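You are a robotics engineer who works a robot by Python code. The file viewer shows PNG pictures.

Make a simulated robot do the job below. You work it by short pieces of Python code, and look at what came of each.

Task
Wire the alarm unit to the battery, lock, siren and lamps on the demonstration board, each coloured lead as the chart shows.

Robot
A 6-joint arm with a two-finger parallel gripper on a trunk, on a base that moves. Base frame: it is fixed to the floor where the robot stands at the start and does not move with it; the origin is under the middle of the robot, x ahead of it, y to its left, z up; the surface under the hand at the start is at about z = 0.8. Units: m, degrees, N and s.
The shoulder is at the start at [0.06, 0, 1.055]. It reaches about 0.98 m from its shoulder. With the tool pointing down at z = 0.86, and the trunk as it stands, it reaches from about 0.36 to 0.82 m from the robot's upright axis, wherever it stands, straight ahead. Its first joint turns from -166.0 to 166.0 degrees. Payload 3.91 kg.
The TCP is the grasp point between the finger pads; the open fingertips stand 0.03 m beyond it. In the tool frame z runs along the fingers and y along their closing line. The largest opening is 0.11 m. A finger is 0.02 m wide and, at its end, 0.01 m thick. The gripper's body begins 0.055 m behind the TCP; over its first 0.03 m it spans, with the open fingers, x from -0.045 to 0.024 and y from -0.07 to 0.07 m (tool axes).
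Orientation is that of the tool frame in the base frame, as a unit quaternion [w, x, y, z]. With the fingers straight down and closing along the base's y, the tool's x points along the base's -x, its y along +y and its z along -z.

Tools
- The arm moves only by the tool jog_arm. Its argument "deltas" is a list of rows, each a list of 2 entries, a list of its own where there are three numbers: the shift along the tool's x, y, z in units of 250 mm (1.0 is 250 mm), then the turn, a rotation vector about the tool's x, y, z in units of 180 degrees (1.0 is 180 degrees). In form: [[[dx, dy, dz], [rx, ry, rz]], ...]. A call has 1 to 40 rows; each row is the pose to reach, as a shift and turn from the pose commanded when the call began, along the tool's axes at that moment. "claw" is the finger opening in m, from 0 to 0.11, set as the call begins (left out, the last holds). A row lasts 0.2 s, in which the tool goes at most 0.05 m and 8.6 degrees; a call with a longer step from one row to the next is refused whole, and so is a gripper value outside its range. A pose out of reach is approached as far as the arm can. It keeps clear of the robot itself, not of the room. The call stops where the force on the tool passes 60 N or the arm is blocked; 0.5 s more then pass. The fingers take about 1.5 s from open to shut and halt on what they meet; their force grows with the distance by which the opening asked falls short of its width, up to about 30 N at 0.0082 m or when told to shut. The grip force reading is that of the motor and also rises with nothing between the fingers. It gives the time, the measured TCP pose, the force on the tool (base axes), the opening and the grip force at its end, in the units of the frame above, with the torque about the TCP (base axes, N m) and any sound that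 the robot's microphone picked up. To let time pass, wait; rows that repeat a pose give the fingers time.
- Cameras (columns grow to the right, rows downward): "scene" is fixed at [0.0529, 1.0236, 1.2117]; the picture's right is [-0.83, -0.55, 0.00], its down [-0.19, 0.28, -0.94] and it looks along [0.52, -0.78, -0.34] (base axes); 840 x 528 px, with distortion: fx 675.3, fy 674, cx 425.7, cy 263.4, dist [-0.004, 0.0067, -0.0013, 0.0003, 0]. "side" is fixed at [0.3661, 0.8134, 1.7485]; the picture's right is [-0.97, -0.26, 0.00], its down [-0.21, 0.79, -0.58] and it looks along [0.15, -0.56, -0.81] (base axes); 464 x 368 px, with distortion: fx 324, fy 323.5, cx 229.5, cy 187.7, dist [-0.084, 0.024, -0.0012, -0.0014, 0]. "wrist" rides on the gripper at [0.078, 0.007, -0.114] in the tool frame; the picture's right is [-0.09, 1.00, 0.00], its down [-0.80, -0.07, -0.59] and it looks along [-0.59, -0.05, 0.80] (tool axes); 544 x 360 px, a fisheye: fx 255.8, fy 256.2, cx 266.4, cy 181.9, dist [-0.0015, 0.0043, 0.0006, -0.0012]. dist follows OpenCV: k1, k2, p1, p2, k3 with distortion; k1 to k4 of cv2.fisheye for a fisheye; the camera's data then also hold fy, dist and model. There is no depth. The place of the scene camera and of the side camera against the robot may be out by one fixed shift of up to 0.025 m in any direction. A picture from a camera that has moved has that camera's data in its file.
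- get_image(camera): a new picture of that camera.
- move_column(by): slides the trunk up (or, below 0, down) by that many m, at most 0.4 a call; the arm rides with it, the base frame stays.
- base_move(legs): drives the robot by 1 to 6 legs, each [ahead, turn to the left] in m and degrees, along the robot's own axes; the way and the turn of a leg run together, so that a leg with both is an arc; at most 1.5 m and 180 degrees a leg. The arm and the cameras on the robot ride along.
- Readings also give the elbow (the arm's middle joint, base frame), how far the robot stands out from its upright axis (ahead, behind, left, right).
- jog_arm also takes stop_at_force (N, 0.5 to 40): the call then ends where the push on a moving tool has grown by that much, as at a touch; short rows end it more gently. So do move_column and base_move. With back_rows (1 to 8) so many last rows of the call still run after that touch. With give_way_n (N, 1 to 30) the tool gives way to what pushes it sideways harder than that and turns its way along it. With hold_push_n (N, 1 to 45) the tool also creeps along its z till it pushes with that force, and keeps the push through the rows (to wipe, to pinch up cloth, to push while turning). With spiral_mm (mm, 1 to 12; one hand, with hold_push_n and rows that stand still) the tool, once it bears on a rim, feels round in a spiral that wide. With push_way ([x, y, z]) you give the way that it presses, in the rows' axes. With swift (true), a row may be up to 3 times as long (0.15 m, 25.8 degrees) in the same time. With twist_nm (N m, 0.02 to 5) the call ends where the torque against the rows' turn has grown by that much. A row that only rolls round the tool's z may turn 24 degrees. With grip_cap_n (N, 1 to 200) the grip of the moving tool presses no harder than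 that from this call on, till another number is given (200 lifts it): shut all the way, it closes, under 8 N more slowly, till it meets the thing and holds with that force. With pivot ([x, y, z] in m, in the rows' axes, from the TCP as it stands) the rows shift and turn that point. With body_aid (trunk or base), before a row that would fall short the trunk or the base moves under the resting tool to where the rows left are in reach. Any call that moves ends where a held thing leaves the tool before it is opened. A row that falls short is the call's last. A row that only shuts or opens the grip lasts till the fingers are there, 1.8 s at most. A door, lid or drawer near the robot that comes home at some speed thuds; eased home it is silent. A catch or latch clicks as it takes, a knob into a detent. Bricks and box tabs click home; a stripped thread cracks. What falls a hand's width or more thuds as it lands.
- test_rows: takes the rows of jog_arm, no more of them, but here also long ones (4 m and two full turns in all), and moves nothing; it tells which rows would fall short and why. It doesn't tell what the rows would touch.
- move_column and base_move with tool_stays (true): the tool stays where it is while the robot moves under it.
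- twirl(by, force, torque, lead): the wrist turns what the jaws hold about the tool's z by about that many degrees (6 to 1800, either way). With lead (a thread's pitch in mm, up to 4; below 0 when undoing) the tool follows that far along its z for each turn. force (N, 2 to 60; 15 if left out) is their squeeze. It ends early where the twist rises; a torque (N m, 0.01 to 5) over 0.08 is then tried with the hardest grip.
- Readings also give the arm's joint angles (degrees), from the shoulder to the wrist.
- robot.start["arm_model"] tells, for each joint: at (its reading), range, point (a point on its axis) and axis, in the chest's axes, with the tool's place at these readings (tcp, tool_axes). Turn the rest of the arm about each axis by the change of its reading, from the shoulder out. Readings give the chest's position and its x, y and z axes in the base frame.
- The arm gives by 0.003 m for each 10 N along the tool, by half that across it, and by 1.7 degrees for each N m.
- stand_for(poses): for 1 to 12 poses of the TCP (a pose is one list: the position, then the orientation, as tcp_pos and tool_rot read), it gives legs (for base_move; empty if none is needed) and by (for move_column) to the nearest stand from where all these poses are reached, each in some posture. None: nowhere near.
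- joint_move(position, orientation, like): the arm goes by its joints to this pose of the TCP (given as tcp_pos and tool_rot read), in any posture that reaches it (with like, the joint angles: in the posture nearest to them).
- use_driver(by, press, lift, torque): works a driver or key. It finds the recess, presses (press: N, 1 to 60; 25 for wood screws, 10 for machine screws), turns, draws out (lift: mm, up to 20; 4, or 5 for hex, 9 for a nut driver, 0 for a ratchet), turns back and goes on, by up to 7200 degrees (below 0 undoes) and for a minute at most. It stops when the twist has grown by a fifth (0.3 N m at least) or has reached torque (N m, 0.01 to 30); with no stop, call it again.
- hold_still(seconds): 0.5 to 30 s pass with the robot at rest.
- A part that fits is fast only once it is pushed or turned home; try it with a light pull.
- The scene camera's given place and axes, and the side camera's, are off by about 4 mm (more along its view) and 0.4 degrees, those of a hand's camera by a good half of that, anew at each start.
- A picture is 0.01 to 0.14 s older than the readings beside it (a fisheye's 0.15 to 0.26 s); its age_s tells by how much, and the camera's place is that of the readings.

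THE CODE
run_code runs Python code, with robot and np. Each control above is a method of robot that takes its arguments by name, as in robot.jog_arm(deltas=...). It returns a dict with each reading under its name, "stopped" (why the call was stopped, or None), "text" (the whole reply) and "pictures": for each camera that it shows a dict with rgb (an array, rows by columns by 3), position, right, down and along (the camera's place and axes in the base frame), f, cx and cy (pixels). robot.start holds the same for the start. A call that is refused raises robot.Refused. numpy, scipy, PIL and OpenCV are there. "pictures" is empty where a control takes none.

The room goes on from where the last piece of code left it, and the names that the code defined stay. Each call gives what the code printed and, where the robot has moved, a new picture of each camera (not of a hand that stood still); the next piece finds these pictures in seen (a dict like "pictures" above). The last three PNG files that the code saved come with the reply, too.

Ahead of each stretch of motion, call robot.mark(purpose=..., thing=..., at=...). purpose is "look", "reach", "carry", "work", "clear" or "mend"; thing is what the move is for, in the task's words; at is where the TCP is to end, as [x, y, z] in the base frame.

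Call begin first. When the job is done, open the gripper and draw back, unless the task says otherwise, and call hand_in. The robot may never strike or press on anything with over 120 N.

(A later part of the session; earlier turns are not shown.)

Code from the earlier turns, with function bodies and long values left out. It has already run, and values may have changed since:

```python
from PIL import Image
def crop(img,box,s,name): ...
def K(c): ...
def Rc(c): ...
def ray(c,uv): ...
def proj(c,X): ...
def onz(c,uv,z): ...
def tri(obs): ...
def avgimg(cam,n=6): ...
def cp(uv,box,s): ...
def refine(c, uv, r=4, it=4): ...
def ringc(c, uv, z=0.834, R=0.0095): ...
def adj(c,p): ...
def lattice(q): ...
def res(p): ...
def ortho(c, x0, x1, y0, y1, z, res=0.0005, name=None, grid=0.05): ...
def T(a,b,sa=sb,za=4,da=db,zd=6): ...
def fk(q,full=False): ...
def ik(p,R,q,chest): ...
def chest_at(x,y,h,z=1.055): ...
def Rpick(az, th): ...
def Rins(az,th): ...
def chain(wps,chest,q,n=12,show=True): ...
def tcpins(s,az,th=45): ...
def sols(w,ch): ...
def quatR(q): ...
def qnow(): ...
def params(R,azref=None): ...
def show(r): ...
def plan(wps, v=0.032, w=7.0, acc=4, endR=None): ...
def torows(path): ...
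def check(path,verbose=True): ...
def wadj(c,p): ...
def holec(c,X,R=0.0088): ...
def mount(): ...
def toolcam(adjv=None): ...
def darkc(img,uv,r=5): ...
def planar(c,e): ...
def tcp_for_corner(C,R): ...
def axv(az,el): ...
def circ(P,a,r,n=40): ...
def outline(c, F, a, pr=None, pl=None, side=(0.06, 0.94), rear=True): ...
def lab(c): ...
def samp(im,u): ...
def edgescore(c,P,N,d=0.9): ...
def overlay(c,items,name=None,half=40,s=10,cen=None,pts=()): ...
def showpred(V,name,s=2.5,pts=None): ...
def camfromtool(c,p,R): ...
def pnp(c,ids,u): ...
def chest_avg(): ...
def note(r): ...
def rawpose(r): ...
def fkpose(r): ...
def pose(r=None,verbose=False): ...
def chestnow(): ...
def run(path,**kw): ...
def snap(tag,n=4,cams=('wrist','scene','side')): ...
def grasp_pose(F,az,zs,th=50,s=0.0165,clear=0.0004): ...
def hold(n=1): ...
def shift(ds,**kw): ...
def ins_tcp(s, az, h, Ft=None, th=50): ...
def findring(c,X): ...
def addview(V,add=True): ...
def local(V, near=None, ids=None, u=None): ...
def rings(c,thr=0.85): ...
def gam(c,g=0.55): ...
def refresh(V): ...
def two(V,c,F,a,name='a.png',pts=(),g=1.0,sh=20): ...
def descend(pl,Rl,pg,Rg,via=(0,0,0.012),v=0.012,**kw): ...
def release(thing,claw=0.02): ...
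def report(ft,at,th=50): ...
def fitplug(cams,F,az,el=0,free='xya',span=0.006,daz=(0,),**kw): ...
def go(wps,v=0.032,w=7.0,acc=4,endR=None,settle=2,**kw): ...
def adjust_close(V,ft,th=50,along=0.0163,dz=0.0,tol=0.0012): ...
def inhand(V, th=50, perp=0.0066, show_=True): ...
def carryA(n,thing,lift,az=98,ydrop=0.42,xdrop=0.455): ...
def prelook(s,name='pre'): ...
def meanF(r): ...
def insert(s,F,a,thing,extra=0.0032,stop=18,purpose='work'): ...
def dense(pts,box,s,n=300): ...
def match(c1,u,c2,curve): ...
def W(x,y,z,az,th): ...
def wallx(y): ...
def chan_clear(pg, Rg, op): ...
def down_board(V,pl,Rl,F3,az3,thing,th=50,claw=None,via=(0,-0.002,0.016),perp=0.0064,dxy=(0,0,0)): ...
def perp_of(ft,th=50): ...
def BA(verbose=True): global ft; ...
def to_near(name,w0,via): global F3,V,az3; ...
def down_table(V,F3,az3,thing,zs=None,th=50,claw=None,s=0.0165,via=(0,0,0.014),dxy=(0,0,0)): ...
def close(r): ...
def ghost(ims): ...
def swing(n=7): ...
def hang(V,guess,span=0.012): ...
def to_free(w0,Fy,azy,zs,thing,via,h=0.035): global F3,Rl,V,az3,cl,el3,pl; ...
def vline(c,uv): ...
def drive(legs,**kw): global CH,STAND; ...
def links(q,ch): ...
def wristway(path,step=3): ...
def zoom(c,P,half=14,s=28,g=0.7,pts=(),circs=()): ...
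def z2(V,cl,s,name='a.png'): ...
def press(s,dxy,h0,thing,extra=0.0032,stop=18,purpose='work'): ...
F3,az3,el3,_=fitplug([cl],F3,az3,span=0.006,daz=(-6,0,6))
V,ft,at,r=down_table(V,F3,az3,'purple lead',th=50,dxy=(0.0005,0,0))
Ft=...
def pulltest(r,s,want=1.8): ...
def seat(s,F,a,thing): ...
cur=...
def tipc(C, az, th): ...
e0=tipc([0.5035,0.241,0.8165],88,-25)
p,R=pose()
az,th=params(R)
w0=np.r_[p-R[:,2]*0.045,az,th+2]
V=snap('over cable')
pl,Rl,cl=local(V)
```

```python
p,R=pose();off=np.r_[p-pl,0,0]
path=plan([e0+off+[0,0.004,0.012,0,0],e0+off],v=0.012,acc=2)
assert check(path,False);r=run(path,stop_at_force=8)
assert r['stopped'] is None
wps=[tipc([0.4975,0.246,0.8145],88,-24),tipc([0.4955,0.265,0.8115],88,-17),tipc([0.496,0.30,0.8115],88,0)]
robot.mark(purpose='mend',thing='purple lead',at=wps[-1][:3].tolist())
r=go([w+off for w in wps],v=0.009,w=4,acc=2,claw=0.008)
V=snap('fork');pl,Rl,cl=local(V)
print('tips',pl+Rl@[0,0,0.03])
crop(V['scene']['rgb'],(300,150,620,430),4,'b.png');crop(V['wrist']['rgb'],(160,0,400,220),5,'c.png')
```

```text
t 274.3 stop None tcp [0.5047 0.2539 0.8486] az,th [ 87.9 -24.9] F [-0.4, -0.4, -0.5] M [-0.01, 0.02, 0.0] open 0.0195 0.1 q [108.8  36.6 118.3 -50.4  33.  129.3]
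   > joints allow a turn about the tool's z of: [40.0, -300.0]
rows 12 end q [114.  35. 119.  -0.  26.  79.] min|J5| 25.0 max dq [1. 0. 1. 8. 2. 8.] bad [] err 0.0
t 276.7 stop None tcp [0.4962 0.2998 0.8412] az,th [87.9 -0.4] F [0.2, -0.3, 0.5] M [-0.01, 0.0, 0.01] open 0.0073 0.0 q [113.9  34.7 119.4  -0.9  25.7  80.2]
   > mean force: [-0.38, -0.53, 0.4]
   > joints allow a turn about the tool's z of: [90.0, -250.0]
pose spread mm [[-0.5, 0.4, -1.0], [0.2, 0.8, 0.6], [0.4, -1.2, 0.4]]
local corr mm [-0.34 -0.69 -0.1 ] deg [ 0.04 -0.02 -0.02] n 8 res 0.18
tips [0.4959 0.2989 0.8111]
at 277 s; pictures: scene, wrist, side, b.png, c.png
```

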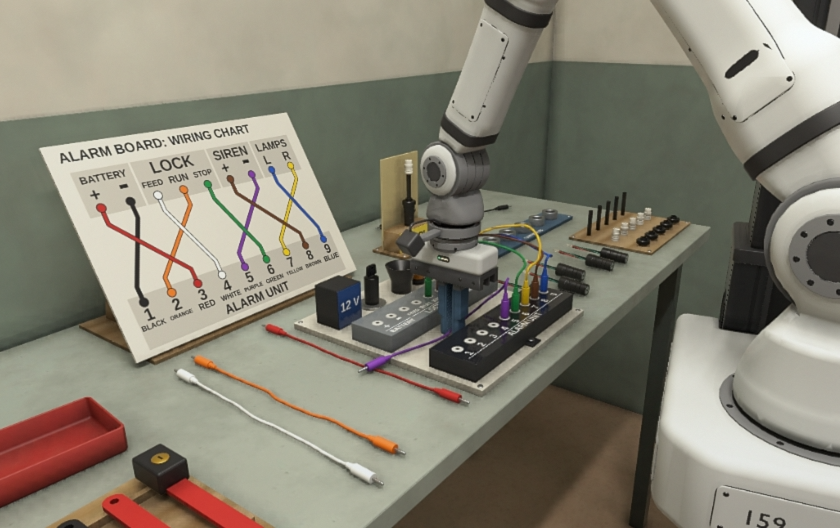

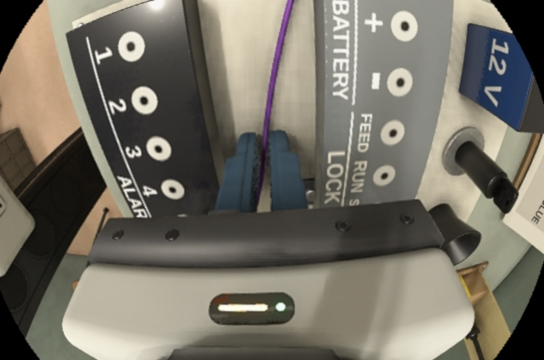

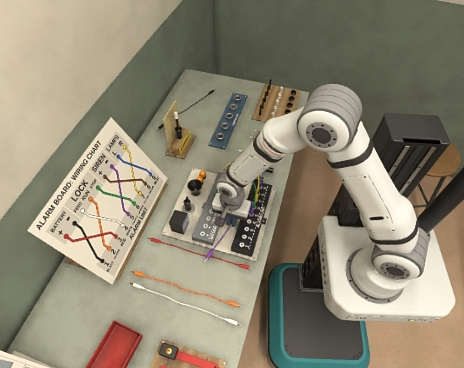

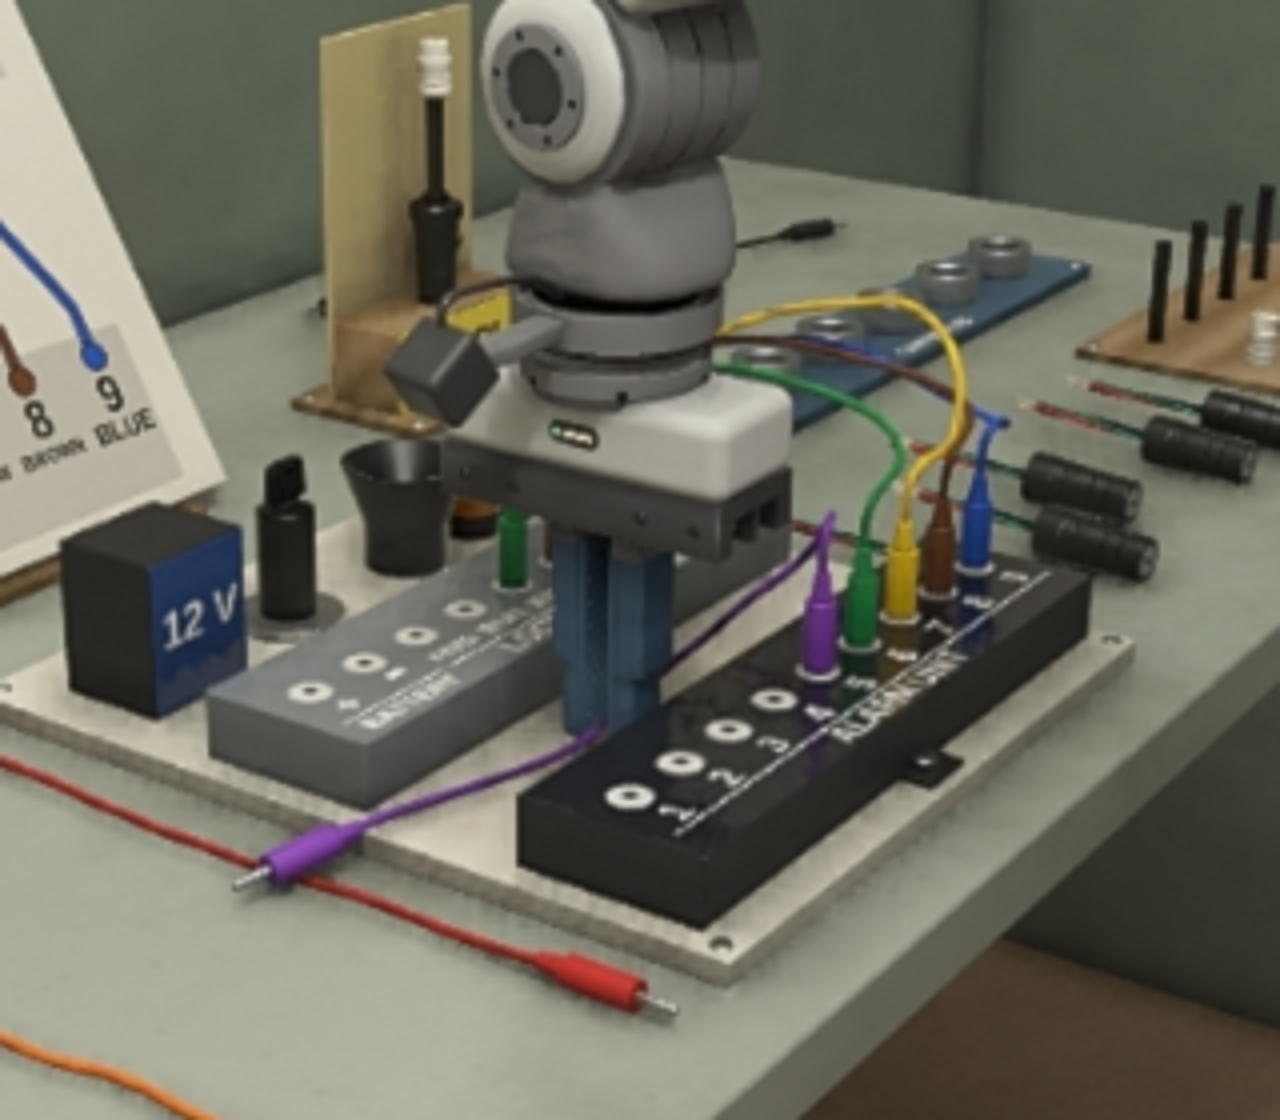

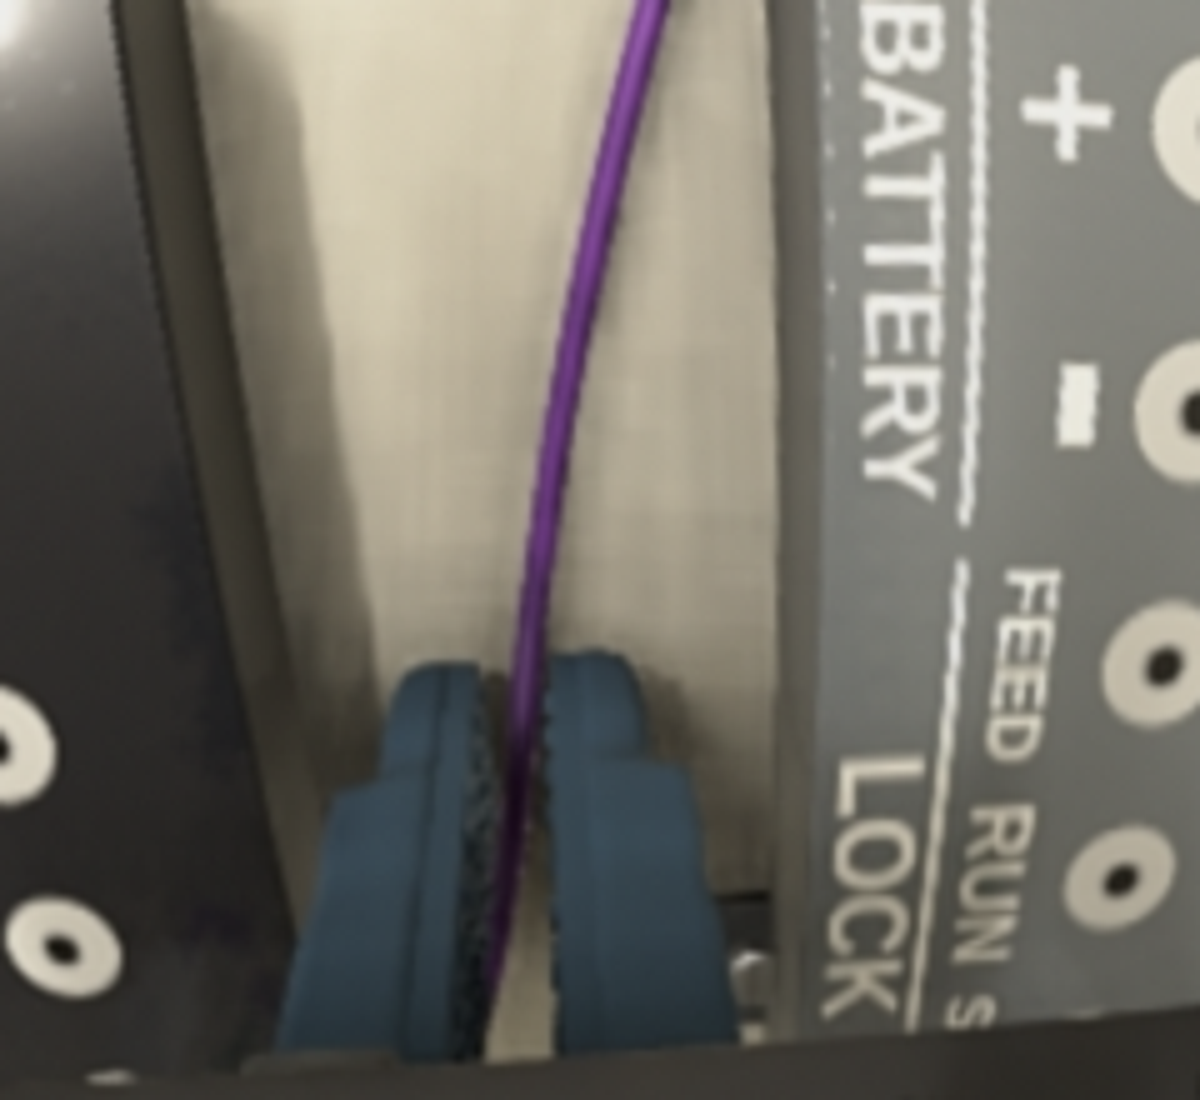

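```python
X,e=tri([(V['S'],(300+268/4,150+872/4)),(V['D'],(207.5,258.5))]);print(X,e)
Fy,azy,ely,sc=fitplug([V['S'],V['D']],X,70,-8,free='xyzae',daz=(-8,0,8),span=0.004);print(Fy,azy,ely,sc)
Image.fromarray(np.hstack([overlay(V['S'],[(Fy,axv(azy,ely))],s=12,half=30),overlay(V['D'],[(Fy,axv(azy,ely))],s=24,half=15)])).save('a.png')
```

```text
[0.5348 0.4393 0.8098] [array([ 0.5, -0.1]), array([-0.2,  0.1])]
[0.5383 0.4361 0.809 ] 71.79234662276968 -5.638879331049354 70.51589
at 277 s; pictures: a.png
```

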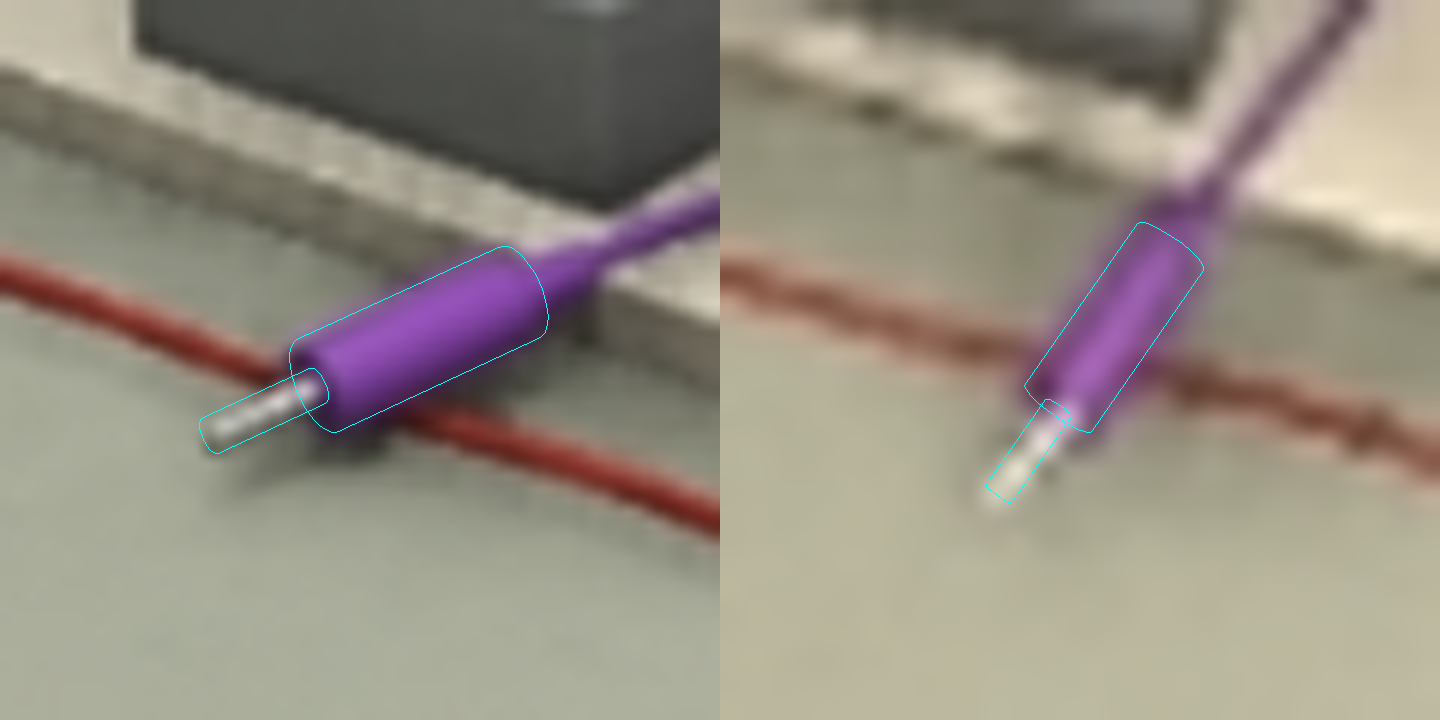

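```python
p,R=pose();off=np.r_[p-pl,0,0]
wps=[tipc([0.4985,0.315,0.8115],87,4),tipc([0.503,0.358,0.8115],82,15)]
robot.mark(purpose='mend',thing='purple lead',at=wps[-1][:3].tolist())
print(chan_clear(wps[-1][:3],Rpick(82,15),0.018))
r=go([w+off for w in wps],v=0.012,w=4,acc=3,claw=0.018)
V=snap('fork');pl,Rl,cl=local(V)
print('tips',pl+Rl@[0,0,0.03])
crop(V['scene']['rgb'],(300,150,620,430),4,'b.png');crop(V['wrist']['rgb'],(160,0,400,220),5,'c.png')
```

```text
[ 7.5 14.7  9.3 12.8  7.9 14.2]
rows 10 end q [114.  35. 119.  31.  30.  57.] min|J5| 26.0 max dq [0. 0. 0. 5. 1. 4.] bad [] err 0.0
t 279.4 stop None tcp [0.502  0.3504 0.8438] az,th [82.3 15.1] F [0.0, 0.1, 0.0] M [0.0, 0.04, 0.01] open 0.0184 0.1 q [114.3  35.4 119.2  30.4  30.7  57.7]
   > mean force: [0.16, -0.25, 0.01]
   > joints allow a turn about the tool's z of: [110.0, -230.0]
pose spread mm [[-0.3, -0.3, -0.0], [0.4, 1.3, 0.1], [-0.1, -1.0, -0.1]]
local corr mm [ 0.16 -0.01 -0.27] deg [ 0.01 -0.01 -0.03] n 4 res 0.06
tips [0.5031 0.3581 0.8146]
at 279 s; pictures: scene, wrist, side, b.png, c.png
```

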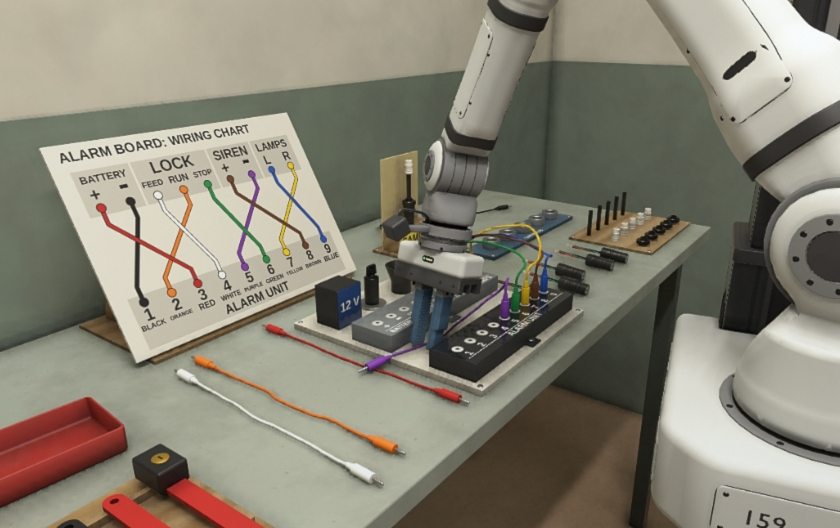

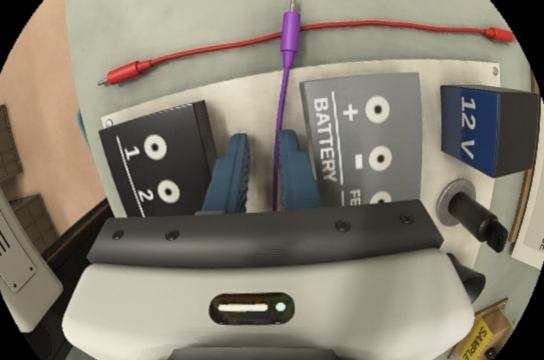

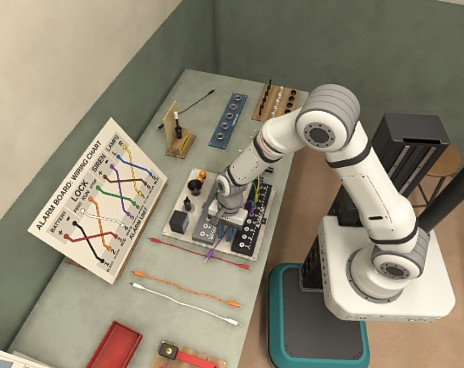

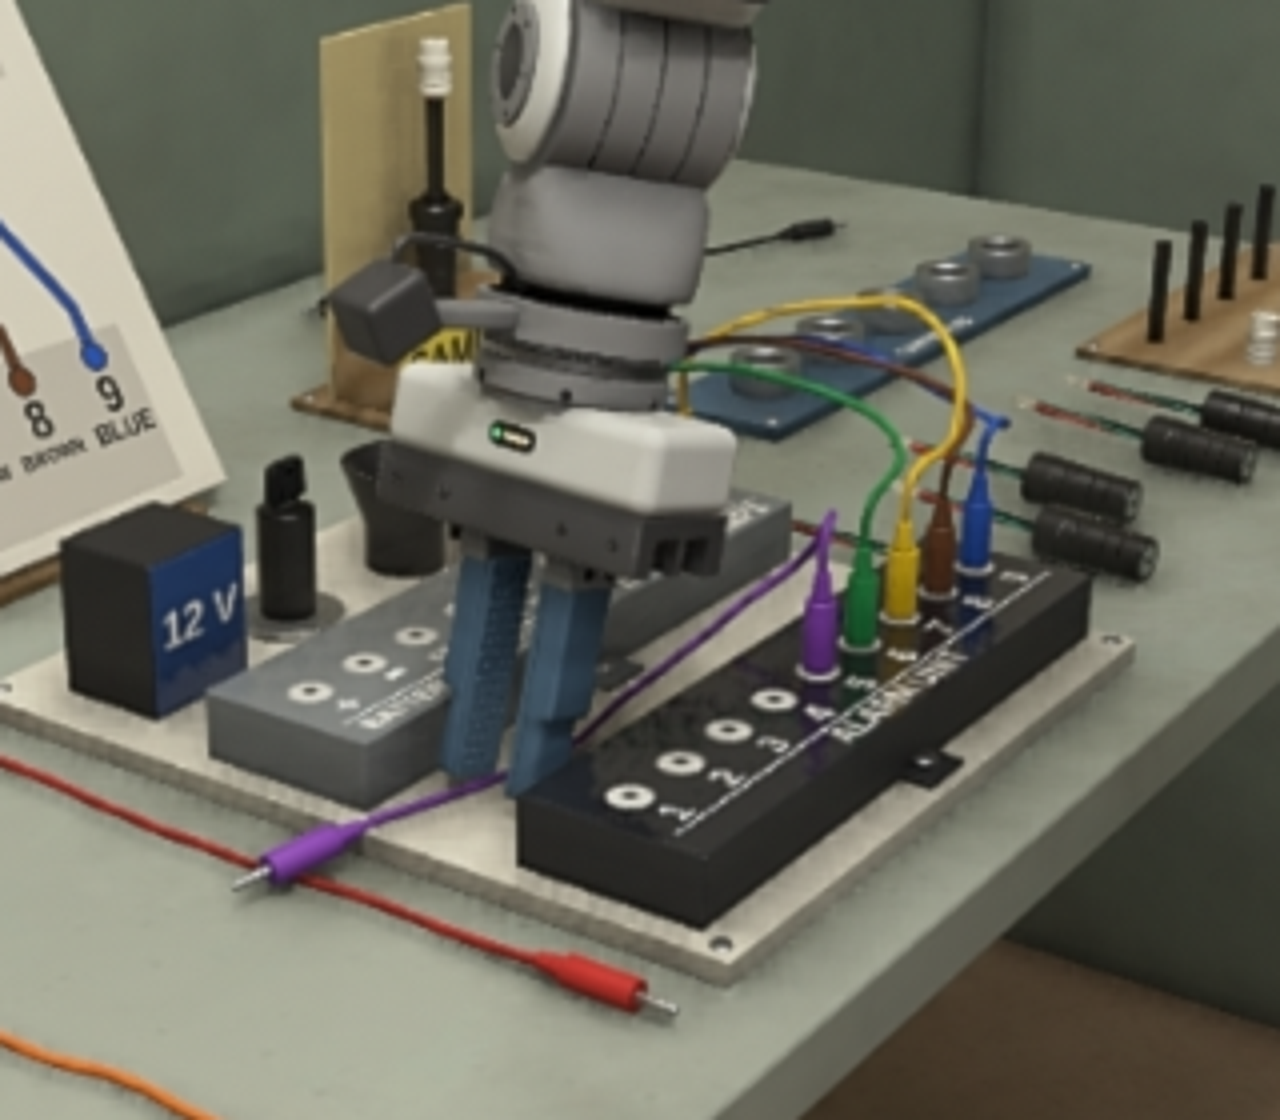

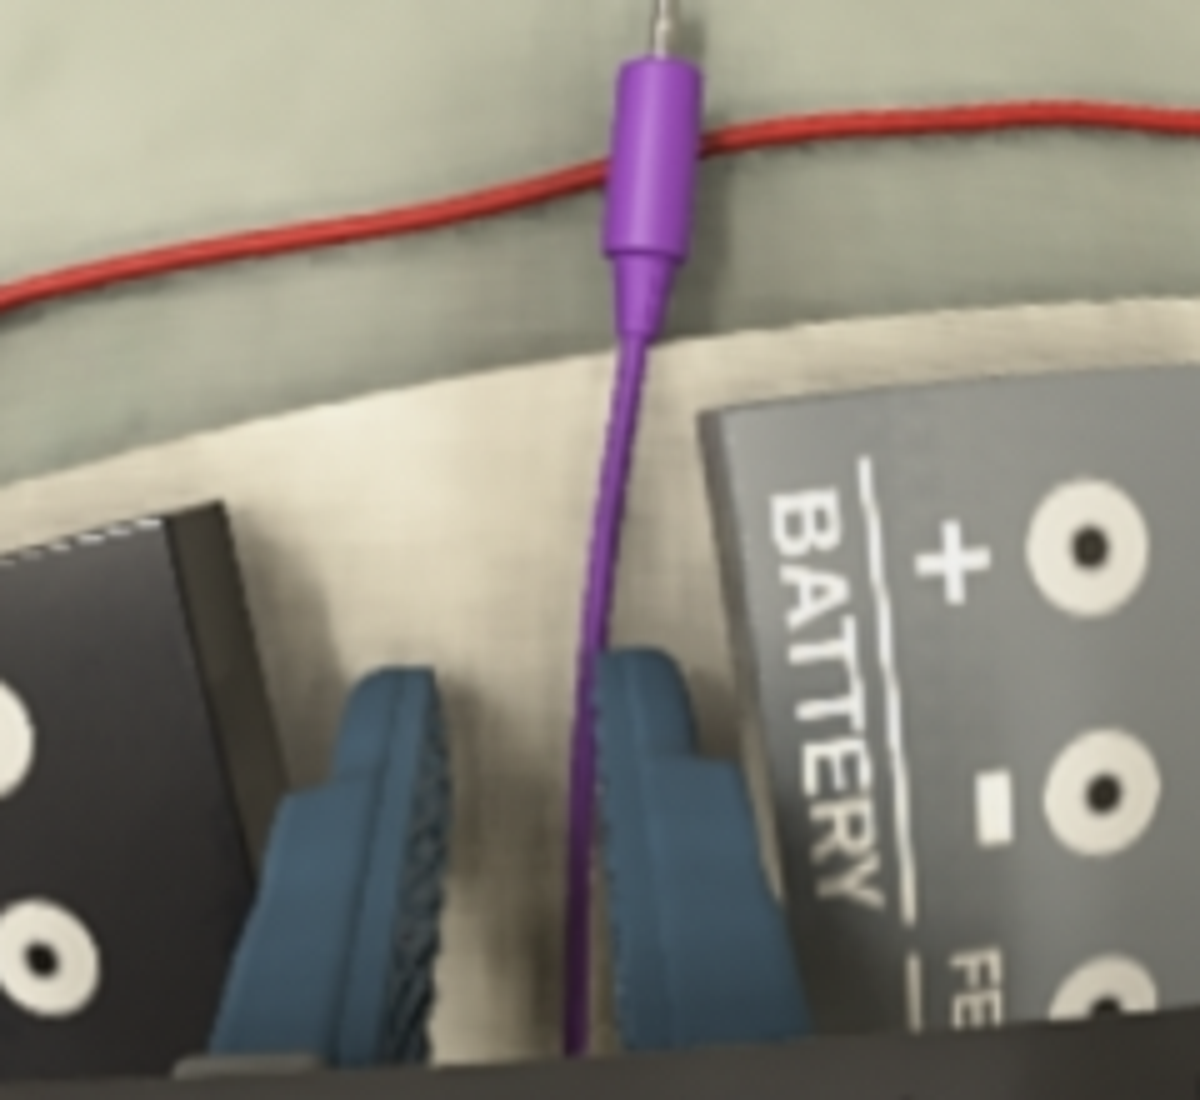

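```python
cur=dense([(636,345),(618,450),(603,560),(594,650),(584,760),(578,900),(575,1050)],(160,0,400,220),5)
for q in [(368,821),(410,806),(450,793),(495,778),(590,730),(640,692),(700,635)]:
    X,e=match(V['S'],cp(q,(300,150,620,430),4),cl,cur);print(X,e)
for q in [(700,412),(225,503)]: print('block corner',onz(cl,cp(q,(160,0,400,220),5),0.81))
print('edge',onz(cl,cp((560,358),(160,0,400,220),5),0.81))
```

```text
[0.5261 0.4    0.8135] 0.15
[0.5202 0.3851 0.8141] 0.15
[0.5151 0.3695 0.8137] 0.04
[0.5096 0.3511 0.813 ] 0.12
[0.4991 0.3112 0.8166] 3.91
[0.4925 0.3078 0.8266] 27.44
[0.4841 0.3069 0.8444] 60.39
block corner [0.5332 0.3925 0.81  ]
block corner [0.4718 0.3948 0.81  ]
edge [0.5176 0.4026 0.81  ]
at 279 s; pictures: none, as the robot has not moved
```

```python
p,R=pose();off=np.r_[p-pl,0,0]
w=tipc([0.507,0.372,0.8102],80,8);print(chan_clear(w[:3],Rpick(80,8),0.018))
r=go([w+off],v=0.01,w=4,acc=2,settle=1)
r=shift([[0,0,0]],claw=0.0018)
assert r['opening']>0.0022
wps=[tipc([0.503,0.366,0.817],85,9),tipc([0.499,0.338,0.820],92,12),tipc([0.4985,0.322,0.8118],93,12)]
robot.mark(purpose='mend',thing='purple lead',at=wps[-1][:3].tolist())
r=go([w+off for w in wps],v=0.011,w=4,acc=2)
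V=snap('moved');pl,Rl,cl=local(V)
F3,az3,el3,_=fitplug([cl],np.array([0.5,0.385,0.8155]),88,span=0.01,daz=(-10,0,10));print(F3,az3)
two(V,cl,F3,axv(az3,0));crop(V['scene']['rgb'],(300,150,620,430),4,'b.png');crop(V['wrist']['rgb'],(160,0,400,220),5,'c.png')
```

```text
[ 3.8 18.5  6.4 15.9  4.1 18.2]
rows 5 end q [109.  35. 120.  18.  26.  76.] min|J5| 26.0 max dq [2. 0. 0. 5. 2. 7.] bad [] err 0.0
t 280.6 stop None tcp [0.5061 0.3683 0.8418] az,th [79.9  8. ] F [-0.5, 0.9, 1.6] M [-0.02, 0.0, -0.05] open 0.0183 0.1 q [108.9  34.7 119.8  18.2  26.2  76.1]
   > joints allow a turn about the tool's z of: [90.0, -250.0]
t 281.3 stop None tcp [0.5062 0.3683 0.8419] az,th [79.9  8. ] F [0.0, -0.6, 0.7] M [0.03, 0.01, 0.0] open 0.0022 30.0 q [108.9  34.7 119.8  18.2  26.2  76. ]
   > mean force: [-0.21, -0.07, 0.63]
   > joints allow a turn about the tool's z of: [90.0, -250.0]
Traceback (most recent call last):
  File "code120", line 6, in <module>
    assert r['opening']>0.0022
           ^^^^^^^^^^^^^^^^^^^
AssertionError
at 281 s; pictures: scene, wrist, side
```

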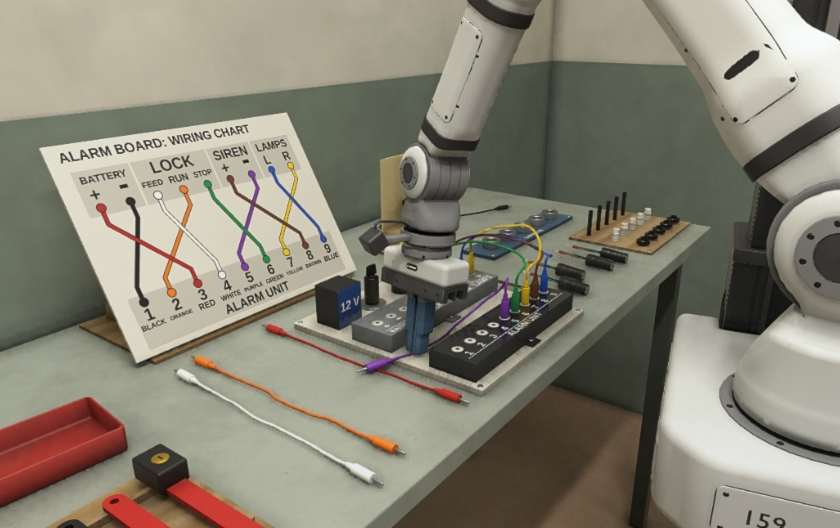

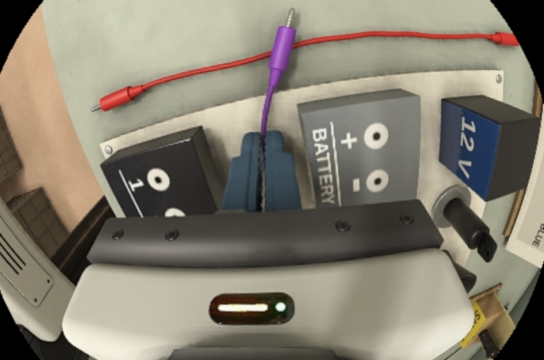

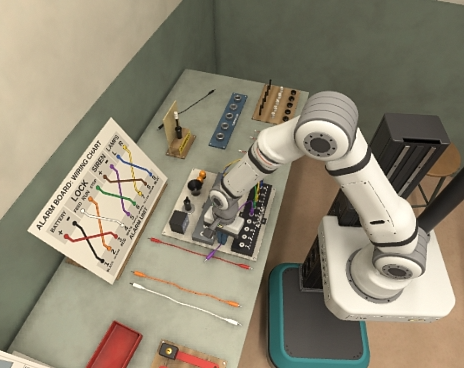

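```python
wps=[tipc([0.504,0.368,0.819],84,8),tipc([0.499,0.340,0.823],92,10),tipc([0.4985,0.322,0.8118],93,10)]
robot.mark(purpose='mend',thing='purple lead',at=wps[-1][:3].tolist())
r=go([w+off for w in wps],v=0.011,w=4,acc=2)
V=snap('moved');pl,Rl,cl=local(V)
F3,az3,el3,_=fitplug([cl],np.array([0.5,0.385,0.8155]),88,span=0.01,daz=(-10,0,10));print(F3,az3)
two(V,cl,F3,axv(az3,0));crop(V['scene']['rgb'],(300,150,620,430),4,'b.png');crop(V['wrist']['rgb'],(160,0,400,220),5,'c.png')
```

```text
rows 10 end q [116.  36. 118.  19.  31.  56.] min|J5| 26.0 max dq [2. 1. 0. 1. 1. 5.] bad [] err 0.0
t 283.4 stop None tcp [0.4991 0.3179 0.8434] az,th [92.6 10.1] F [0.5, -0.6, -0.4] M [0.01, 0.03, -0.02] open 0.0022 29.5 q [116.1  35.6 117.7  18.8  31.2  56.1]
   > mean force: [0.69, -0.12, 0.05]
   > joints allow a turn about the tool's z of: [110.0, -230.0]
pose spread mm [[-0.2, -0.1, 0.1], [-0.3, 0.8, 0.2], [0.5, -0.7, -0.3]]
local corr mm [-0.36 -0.51 -0.45] deg [0.02 0.03 0.06] n 7 res 0.23
[0.498  0.397  0.8155] 91.07209591780465
at 284 s; pictures: scene, wrist, side, a.png, b.png, c.png
```

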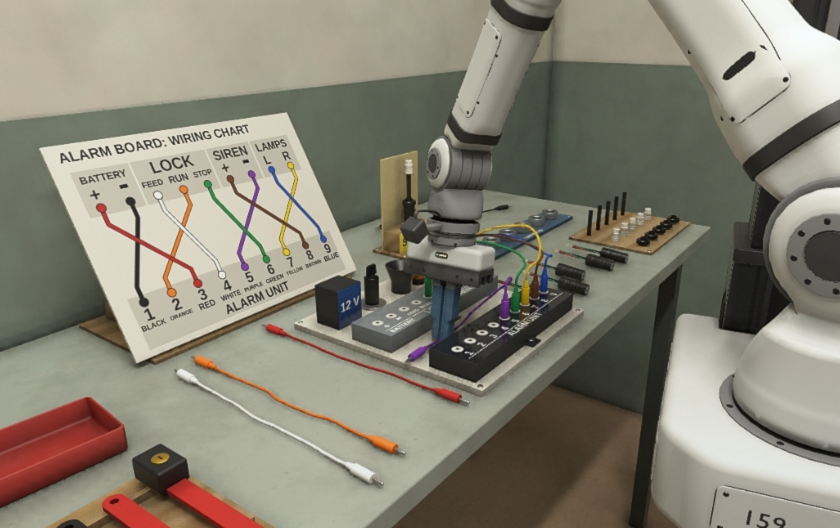

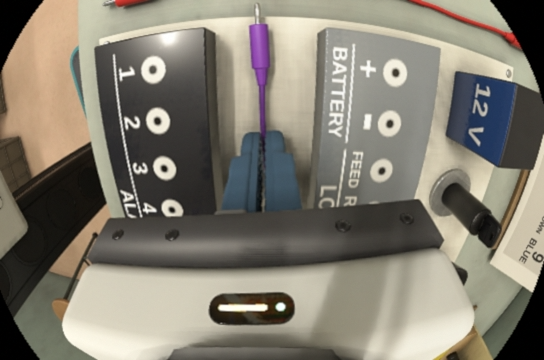

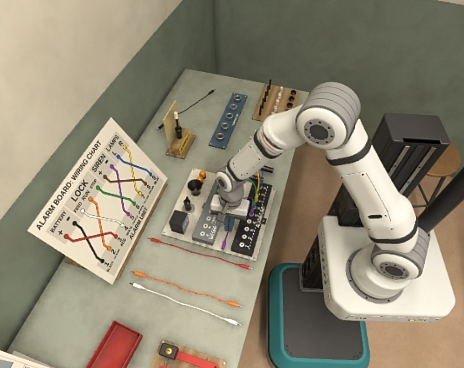

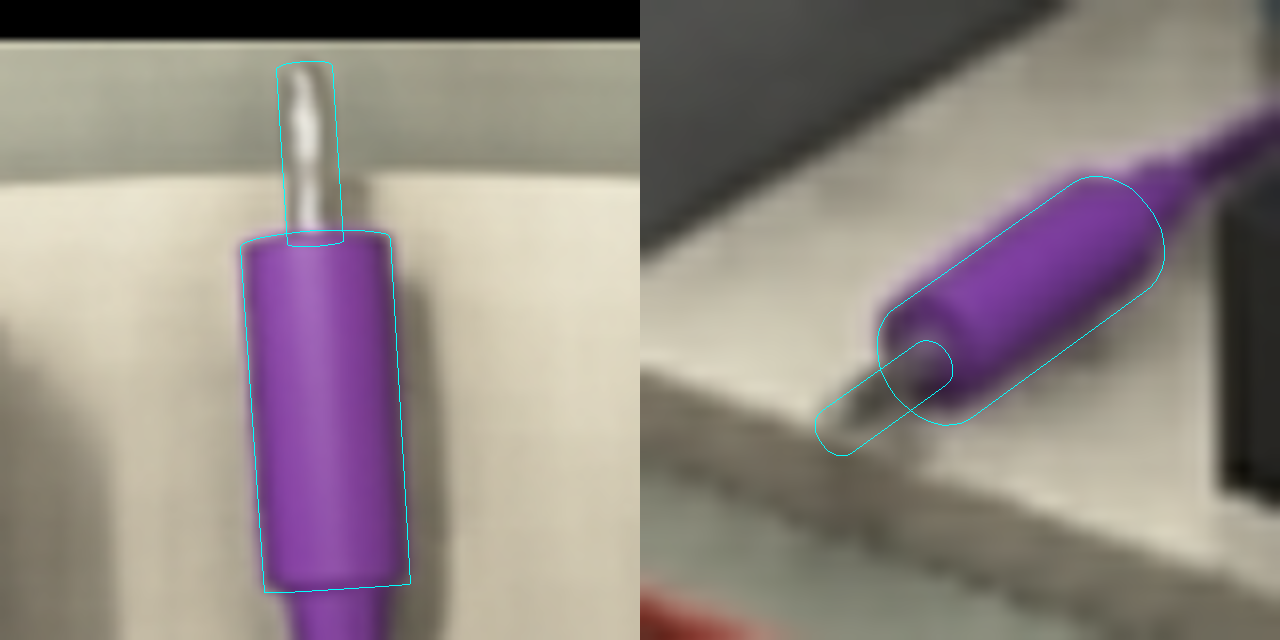

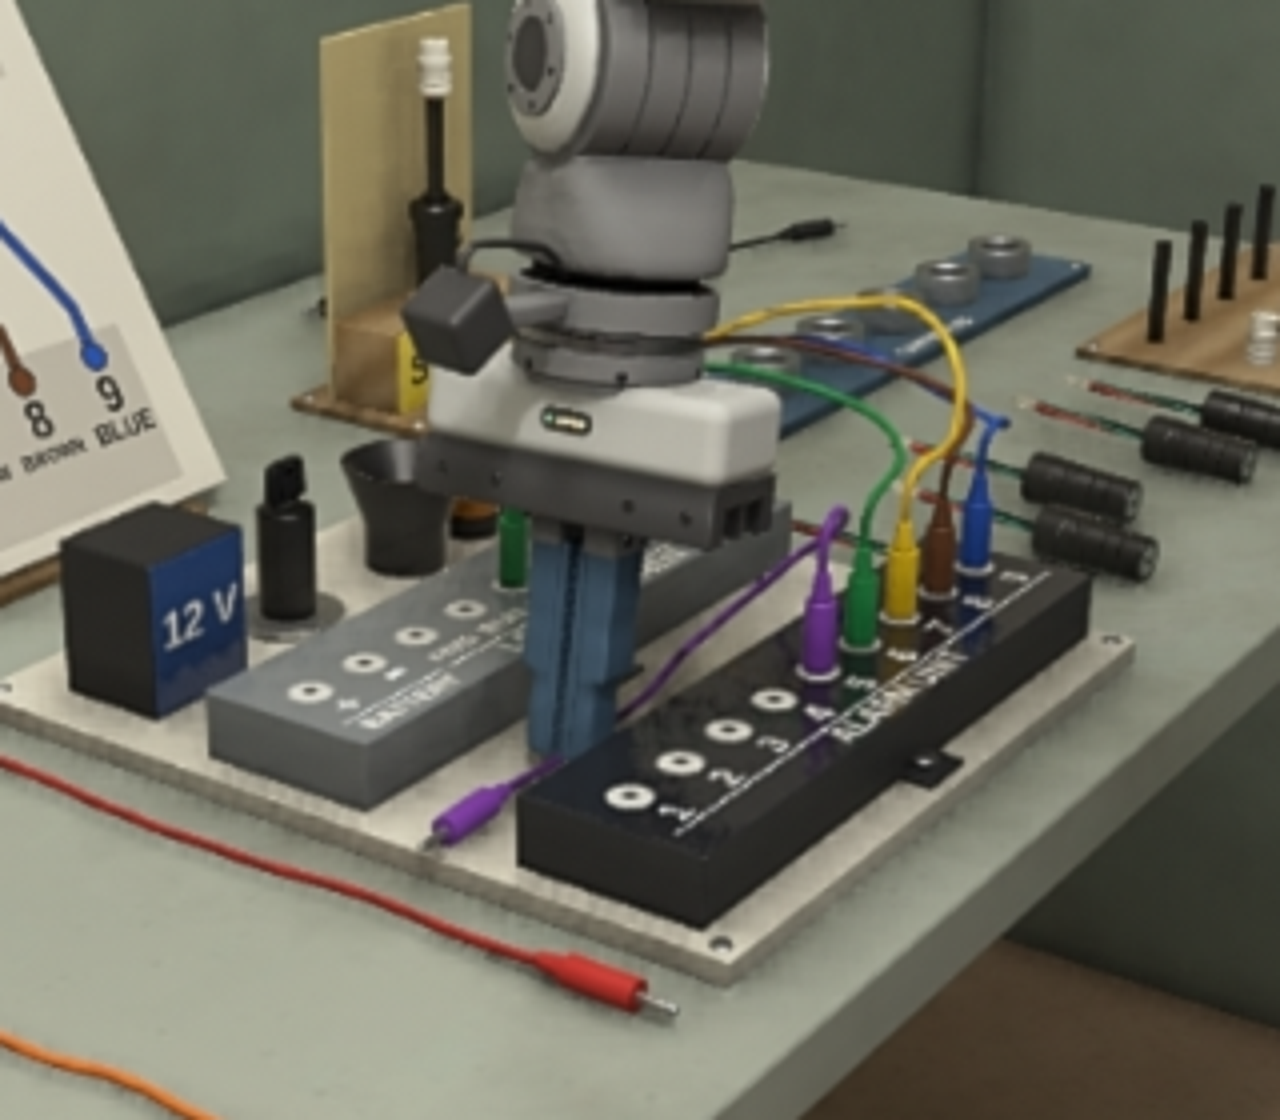

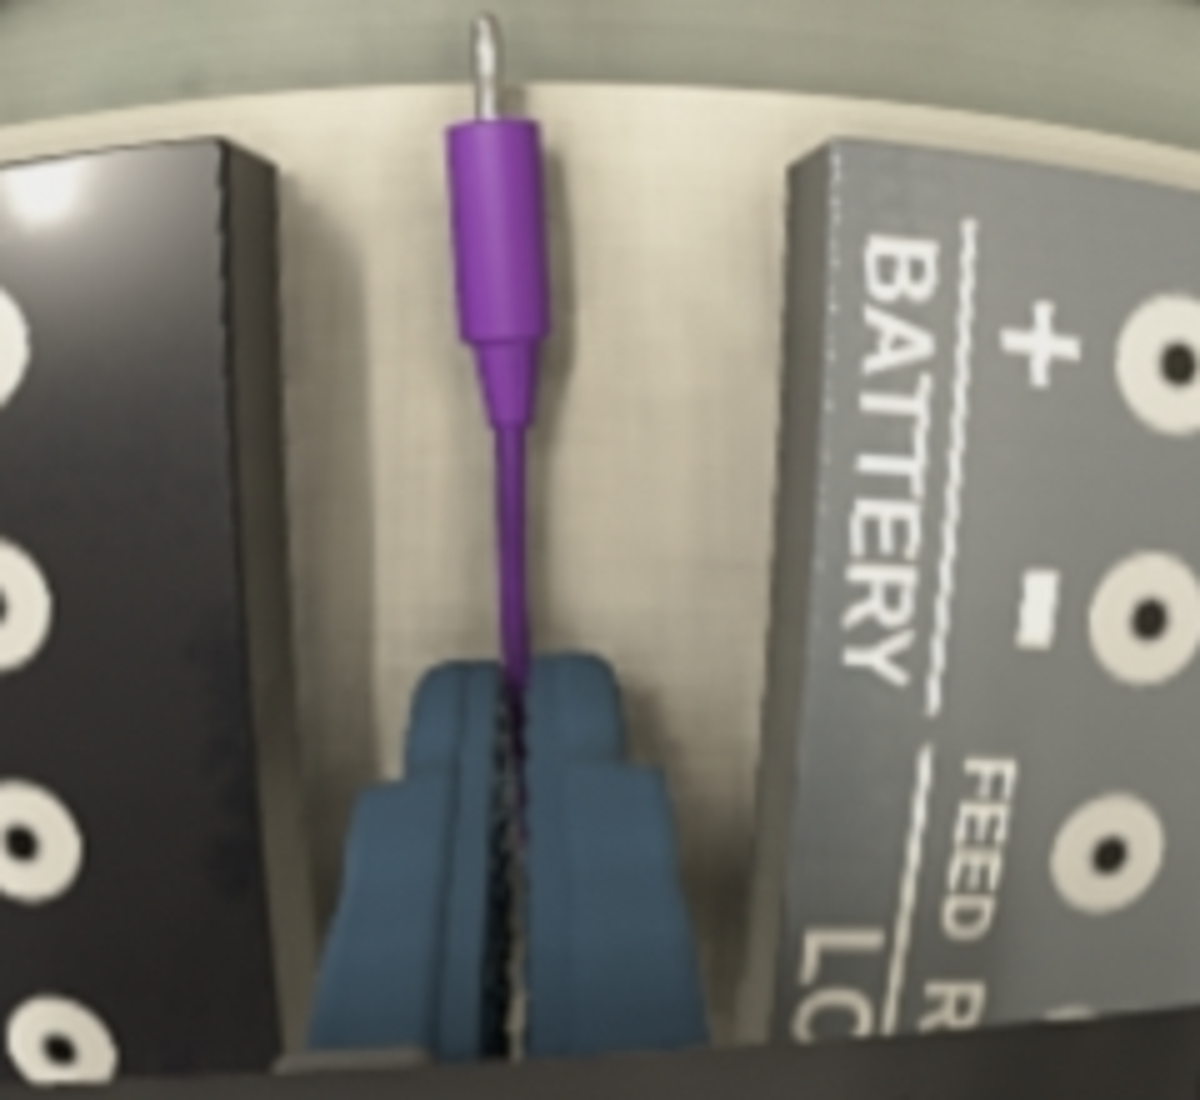

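```python
def slide_on(thing,F3,az3,claw=0.019,thg=50):
    global V,pl,Rl,cl,ft,at,r
    r=shift([[0,0,0]]*2,claw=claw)
    V=snap('cable freed',cams=('wrist','scene'));pl,Rl,cl=local(V)
    F3,az3,el3,_=fitplug([cl],F3,az3,span=0.008,daz=(-6,0,6));print(F3,az3)
    two(V,cl,F3,axv(az3,0))
    p,R=pose();off=p-pl;C0=pl+Rl@[-0.01,0,0.03];az0,th0=params(Rl)
    tail=F3-axv(az3,0)*0.026;print('tail',tail,C0)
    pg,Rg=grasp_pose(F3,az3,F3[2]-0.0055,clear=0.0,s=0.0165,th=thg);C1=pg+Rg@[-0.01,0,0.03]
    cc=chan_clear(pg,Rg,claw);print(cc)
    if abs(tail[0]-C0[0])>0.004 or cc.min()<1.5: return
    wps=[]
    for k in (0.25,0.5,0.75,1.0):
        C=C0+(C1-C0)*k+[0,0,0.002*np.sin(np.pi*k)];th=th0+(thg-th0)*k;az=az0+(az3-az0)*k
        wps.append(np.r_[tcp_for_corner(C,Rpick(az,th))+off,az,th])
    robot.mark(purpose='reach',thing=thing,at=pg.tolist())
    r=go(wps,v=0.012,w=5,acc=2)
    V=snap('at plug',cams=('wrist','scene'))
    try: pl,Rl,cl=local(V)
    except Exception: pl,Rl=V['pose'];cl=V['cw']
    F4,az4,_,_=fitplug([cl],F3,az3,span=0.004);ft=Rl.T@(F4-pl);at=Rl.T@axv(az4,0);report(ft,at,thg)
    two(V,cl,F4,axv(az4,0),name='c.png')
slide_on('purple lead',F3,az3)
```

```text
t 284.2 stop None tcp [0.4992 0.3173 0.8427] az,th [92.9 10.1] F [-0.2, -0.3, 0.6] M [0.03, 0.01, -0.01] open 0.0195 0.0 q [116.1  35.7 117.6  18.7  31.2  55.8]
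   > mean force: [-0.18, 0.09, 0.27]
   > joints allow a turn about the tool's z of: [110.0, -230.0]
pose spread mm [[-0.2, 0.2, 0.3], [0.1, 1.1, 0.4], [0.1, -1.3, -0.7]]
local corr mm [-0.24 -0.11 -0.29] deg [0.02 0.02 0.03] n 7 res 0.21
[0.4984 0.3971 0.8155] 91.78558879049703
tail [0.4992 0.3711 0.8155] [0.4991 0.3126 0.8111]
[13.9  7.2 12.9  8.1  6.3  4.8  5.6  5.5 12.9  8.2]
rows 12 end q [125.  47. 111.  52.  62.  22.] min|J5| 31.0 max dq [1. 2. 1. 6. 4. 6.] bad [] err 0.0
t 286.7 stop None tcp [0.4987 0.3638 0.8377] az,th [91.9 49.8] F [-0.1, -0.9, 1.3] M [0.02, 0.02, -0.02] open 0.0192 0.0 q [124.5  47.2 111.1  52.   61.3  22.5]
   > mean force: [-0.5, -0.14, 0.44]
   > joints allow a turn about the tool's z of: [150.0, -190.0]
pose spread mm [[-0.4, 0.7, -0.1], [0.0, 0.4, -0.1], [0.3, -1.0, 0.2]]
local corr mm [-0.61 -0.62 -0.48] deg [-0.    0.01 -0.01] n 1 res 0.02
in tool [0.0054 0.0013 0.0401] [ 0.645  -0.0035  0.7642] along 17.6 perp 5.3
at 287 s; pictures: scene, wrist, side, a.png, c.png
```

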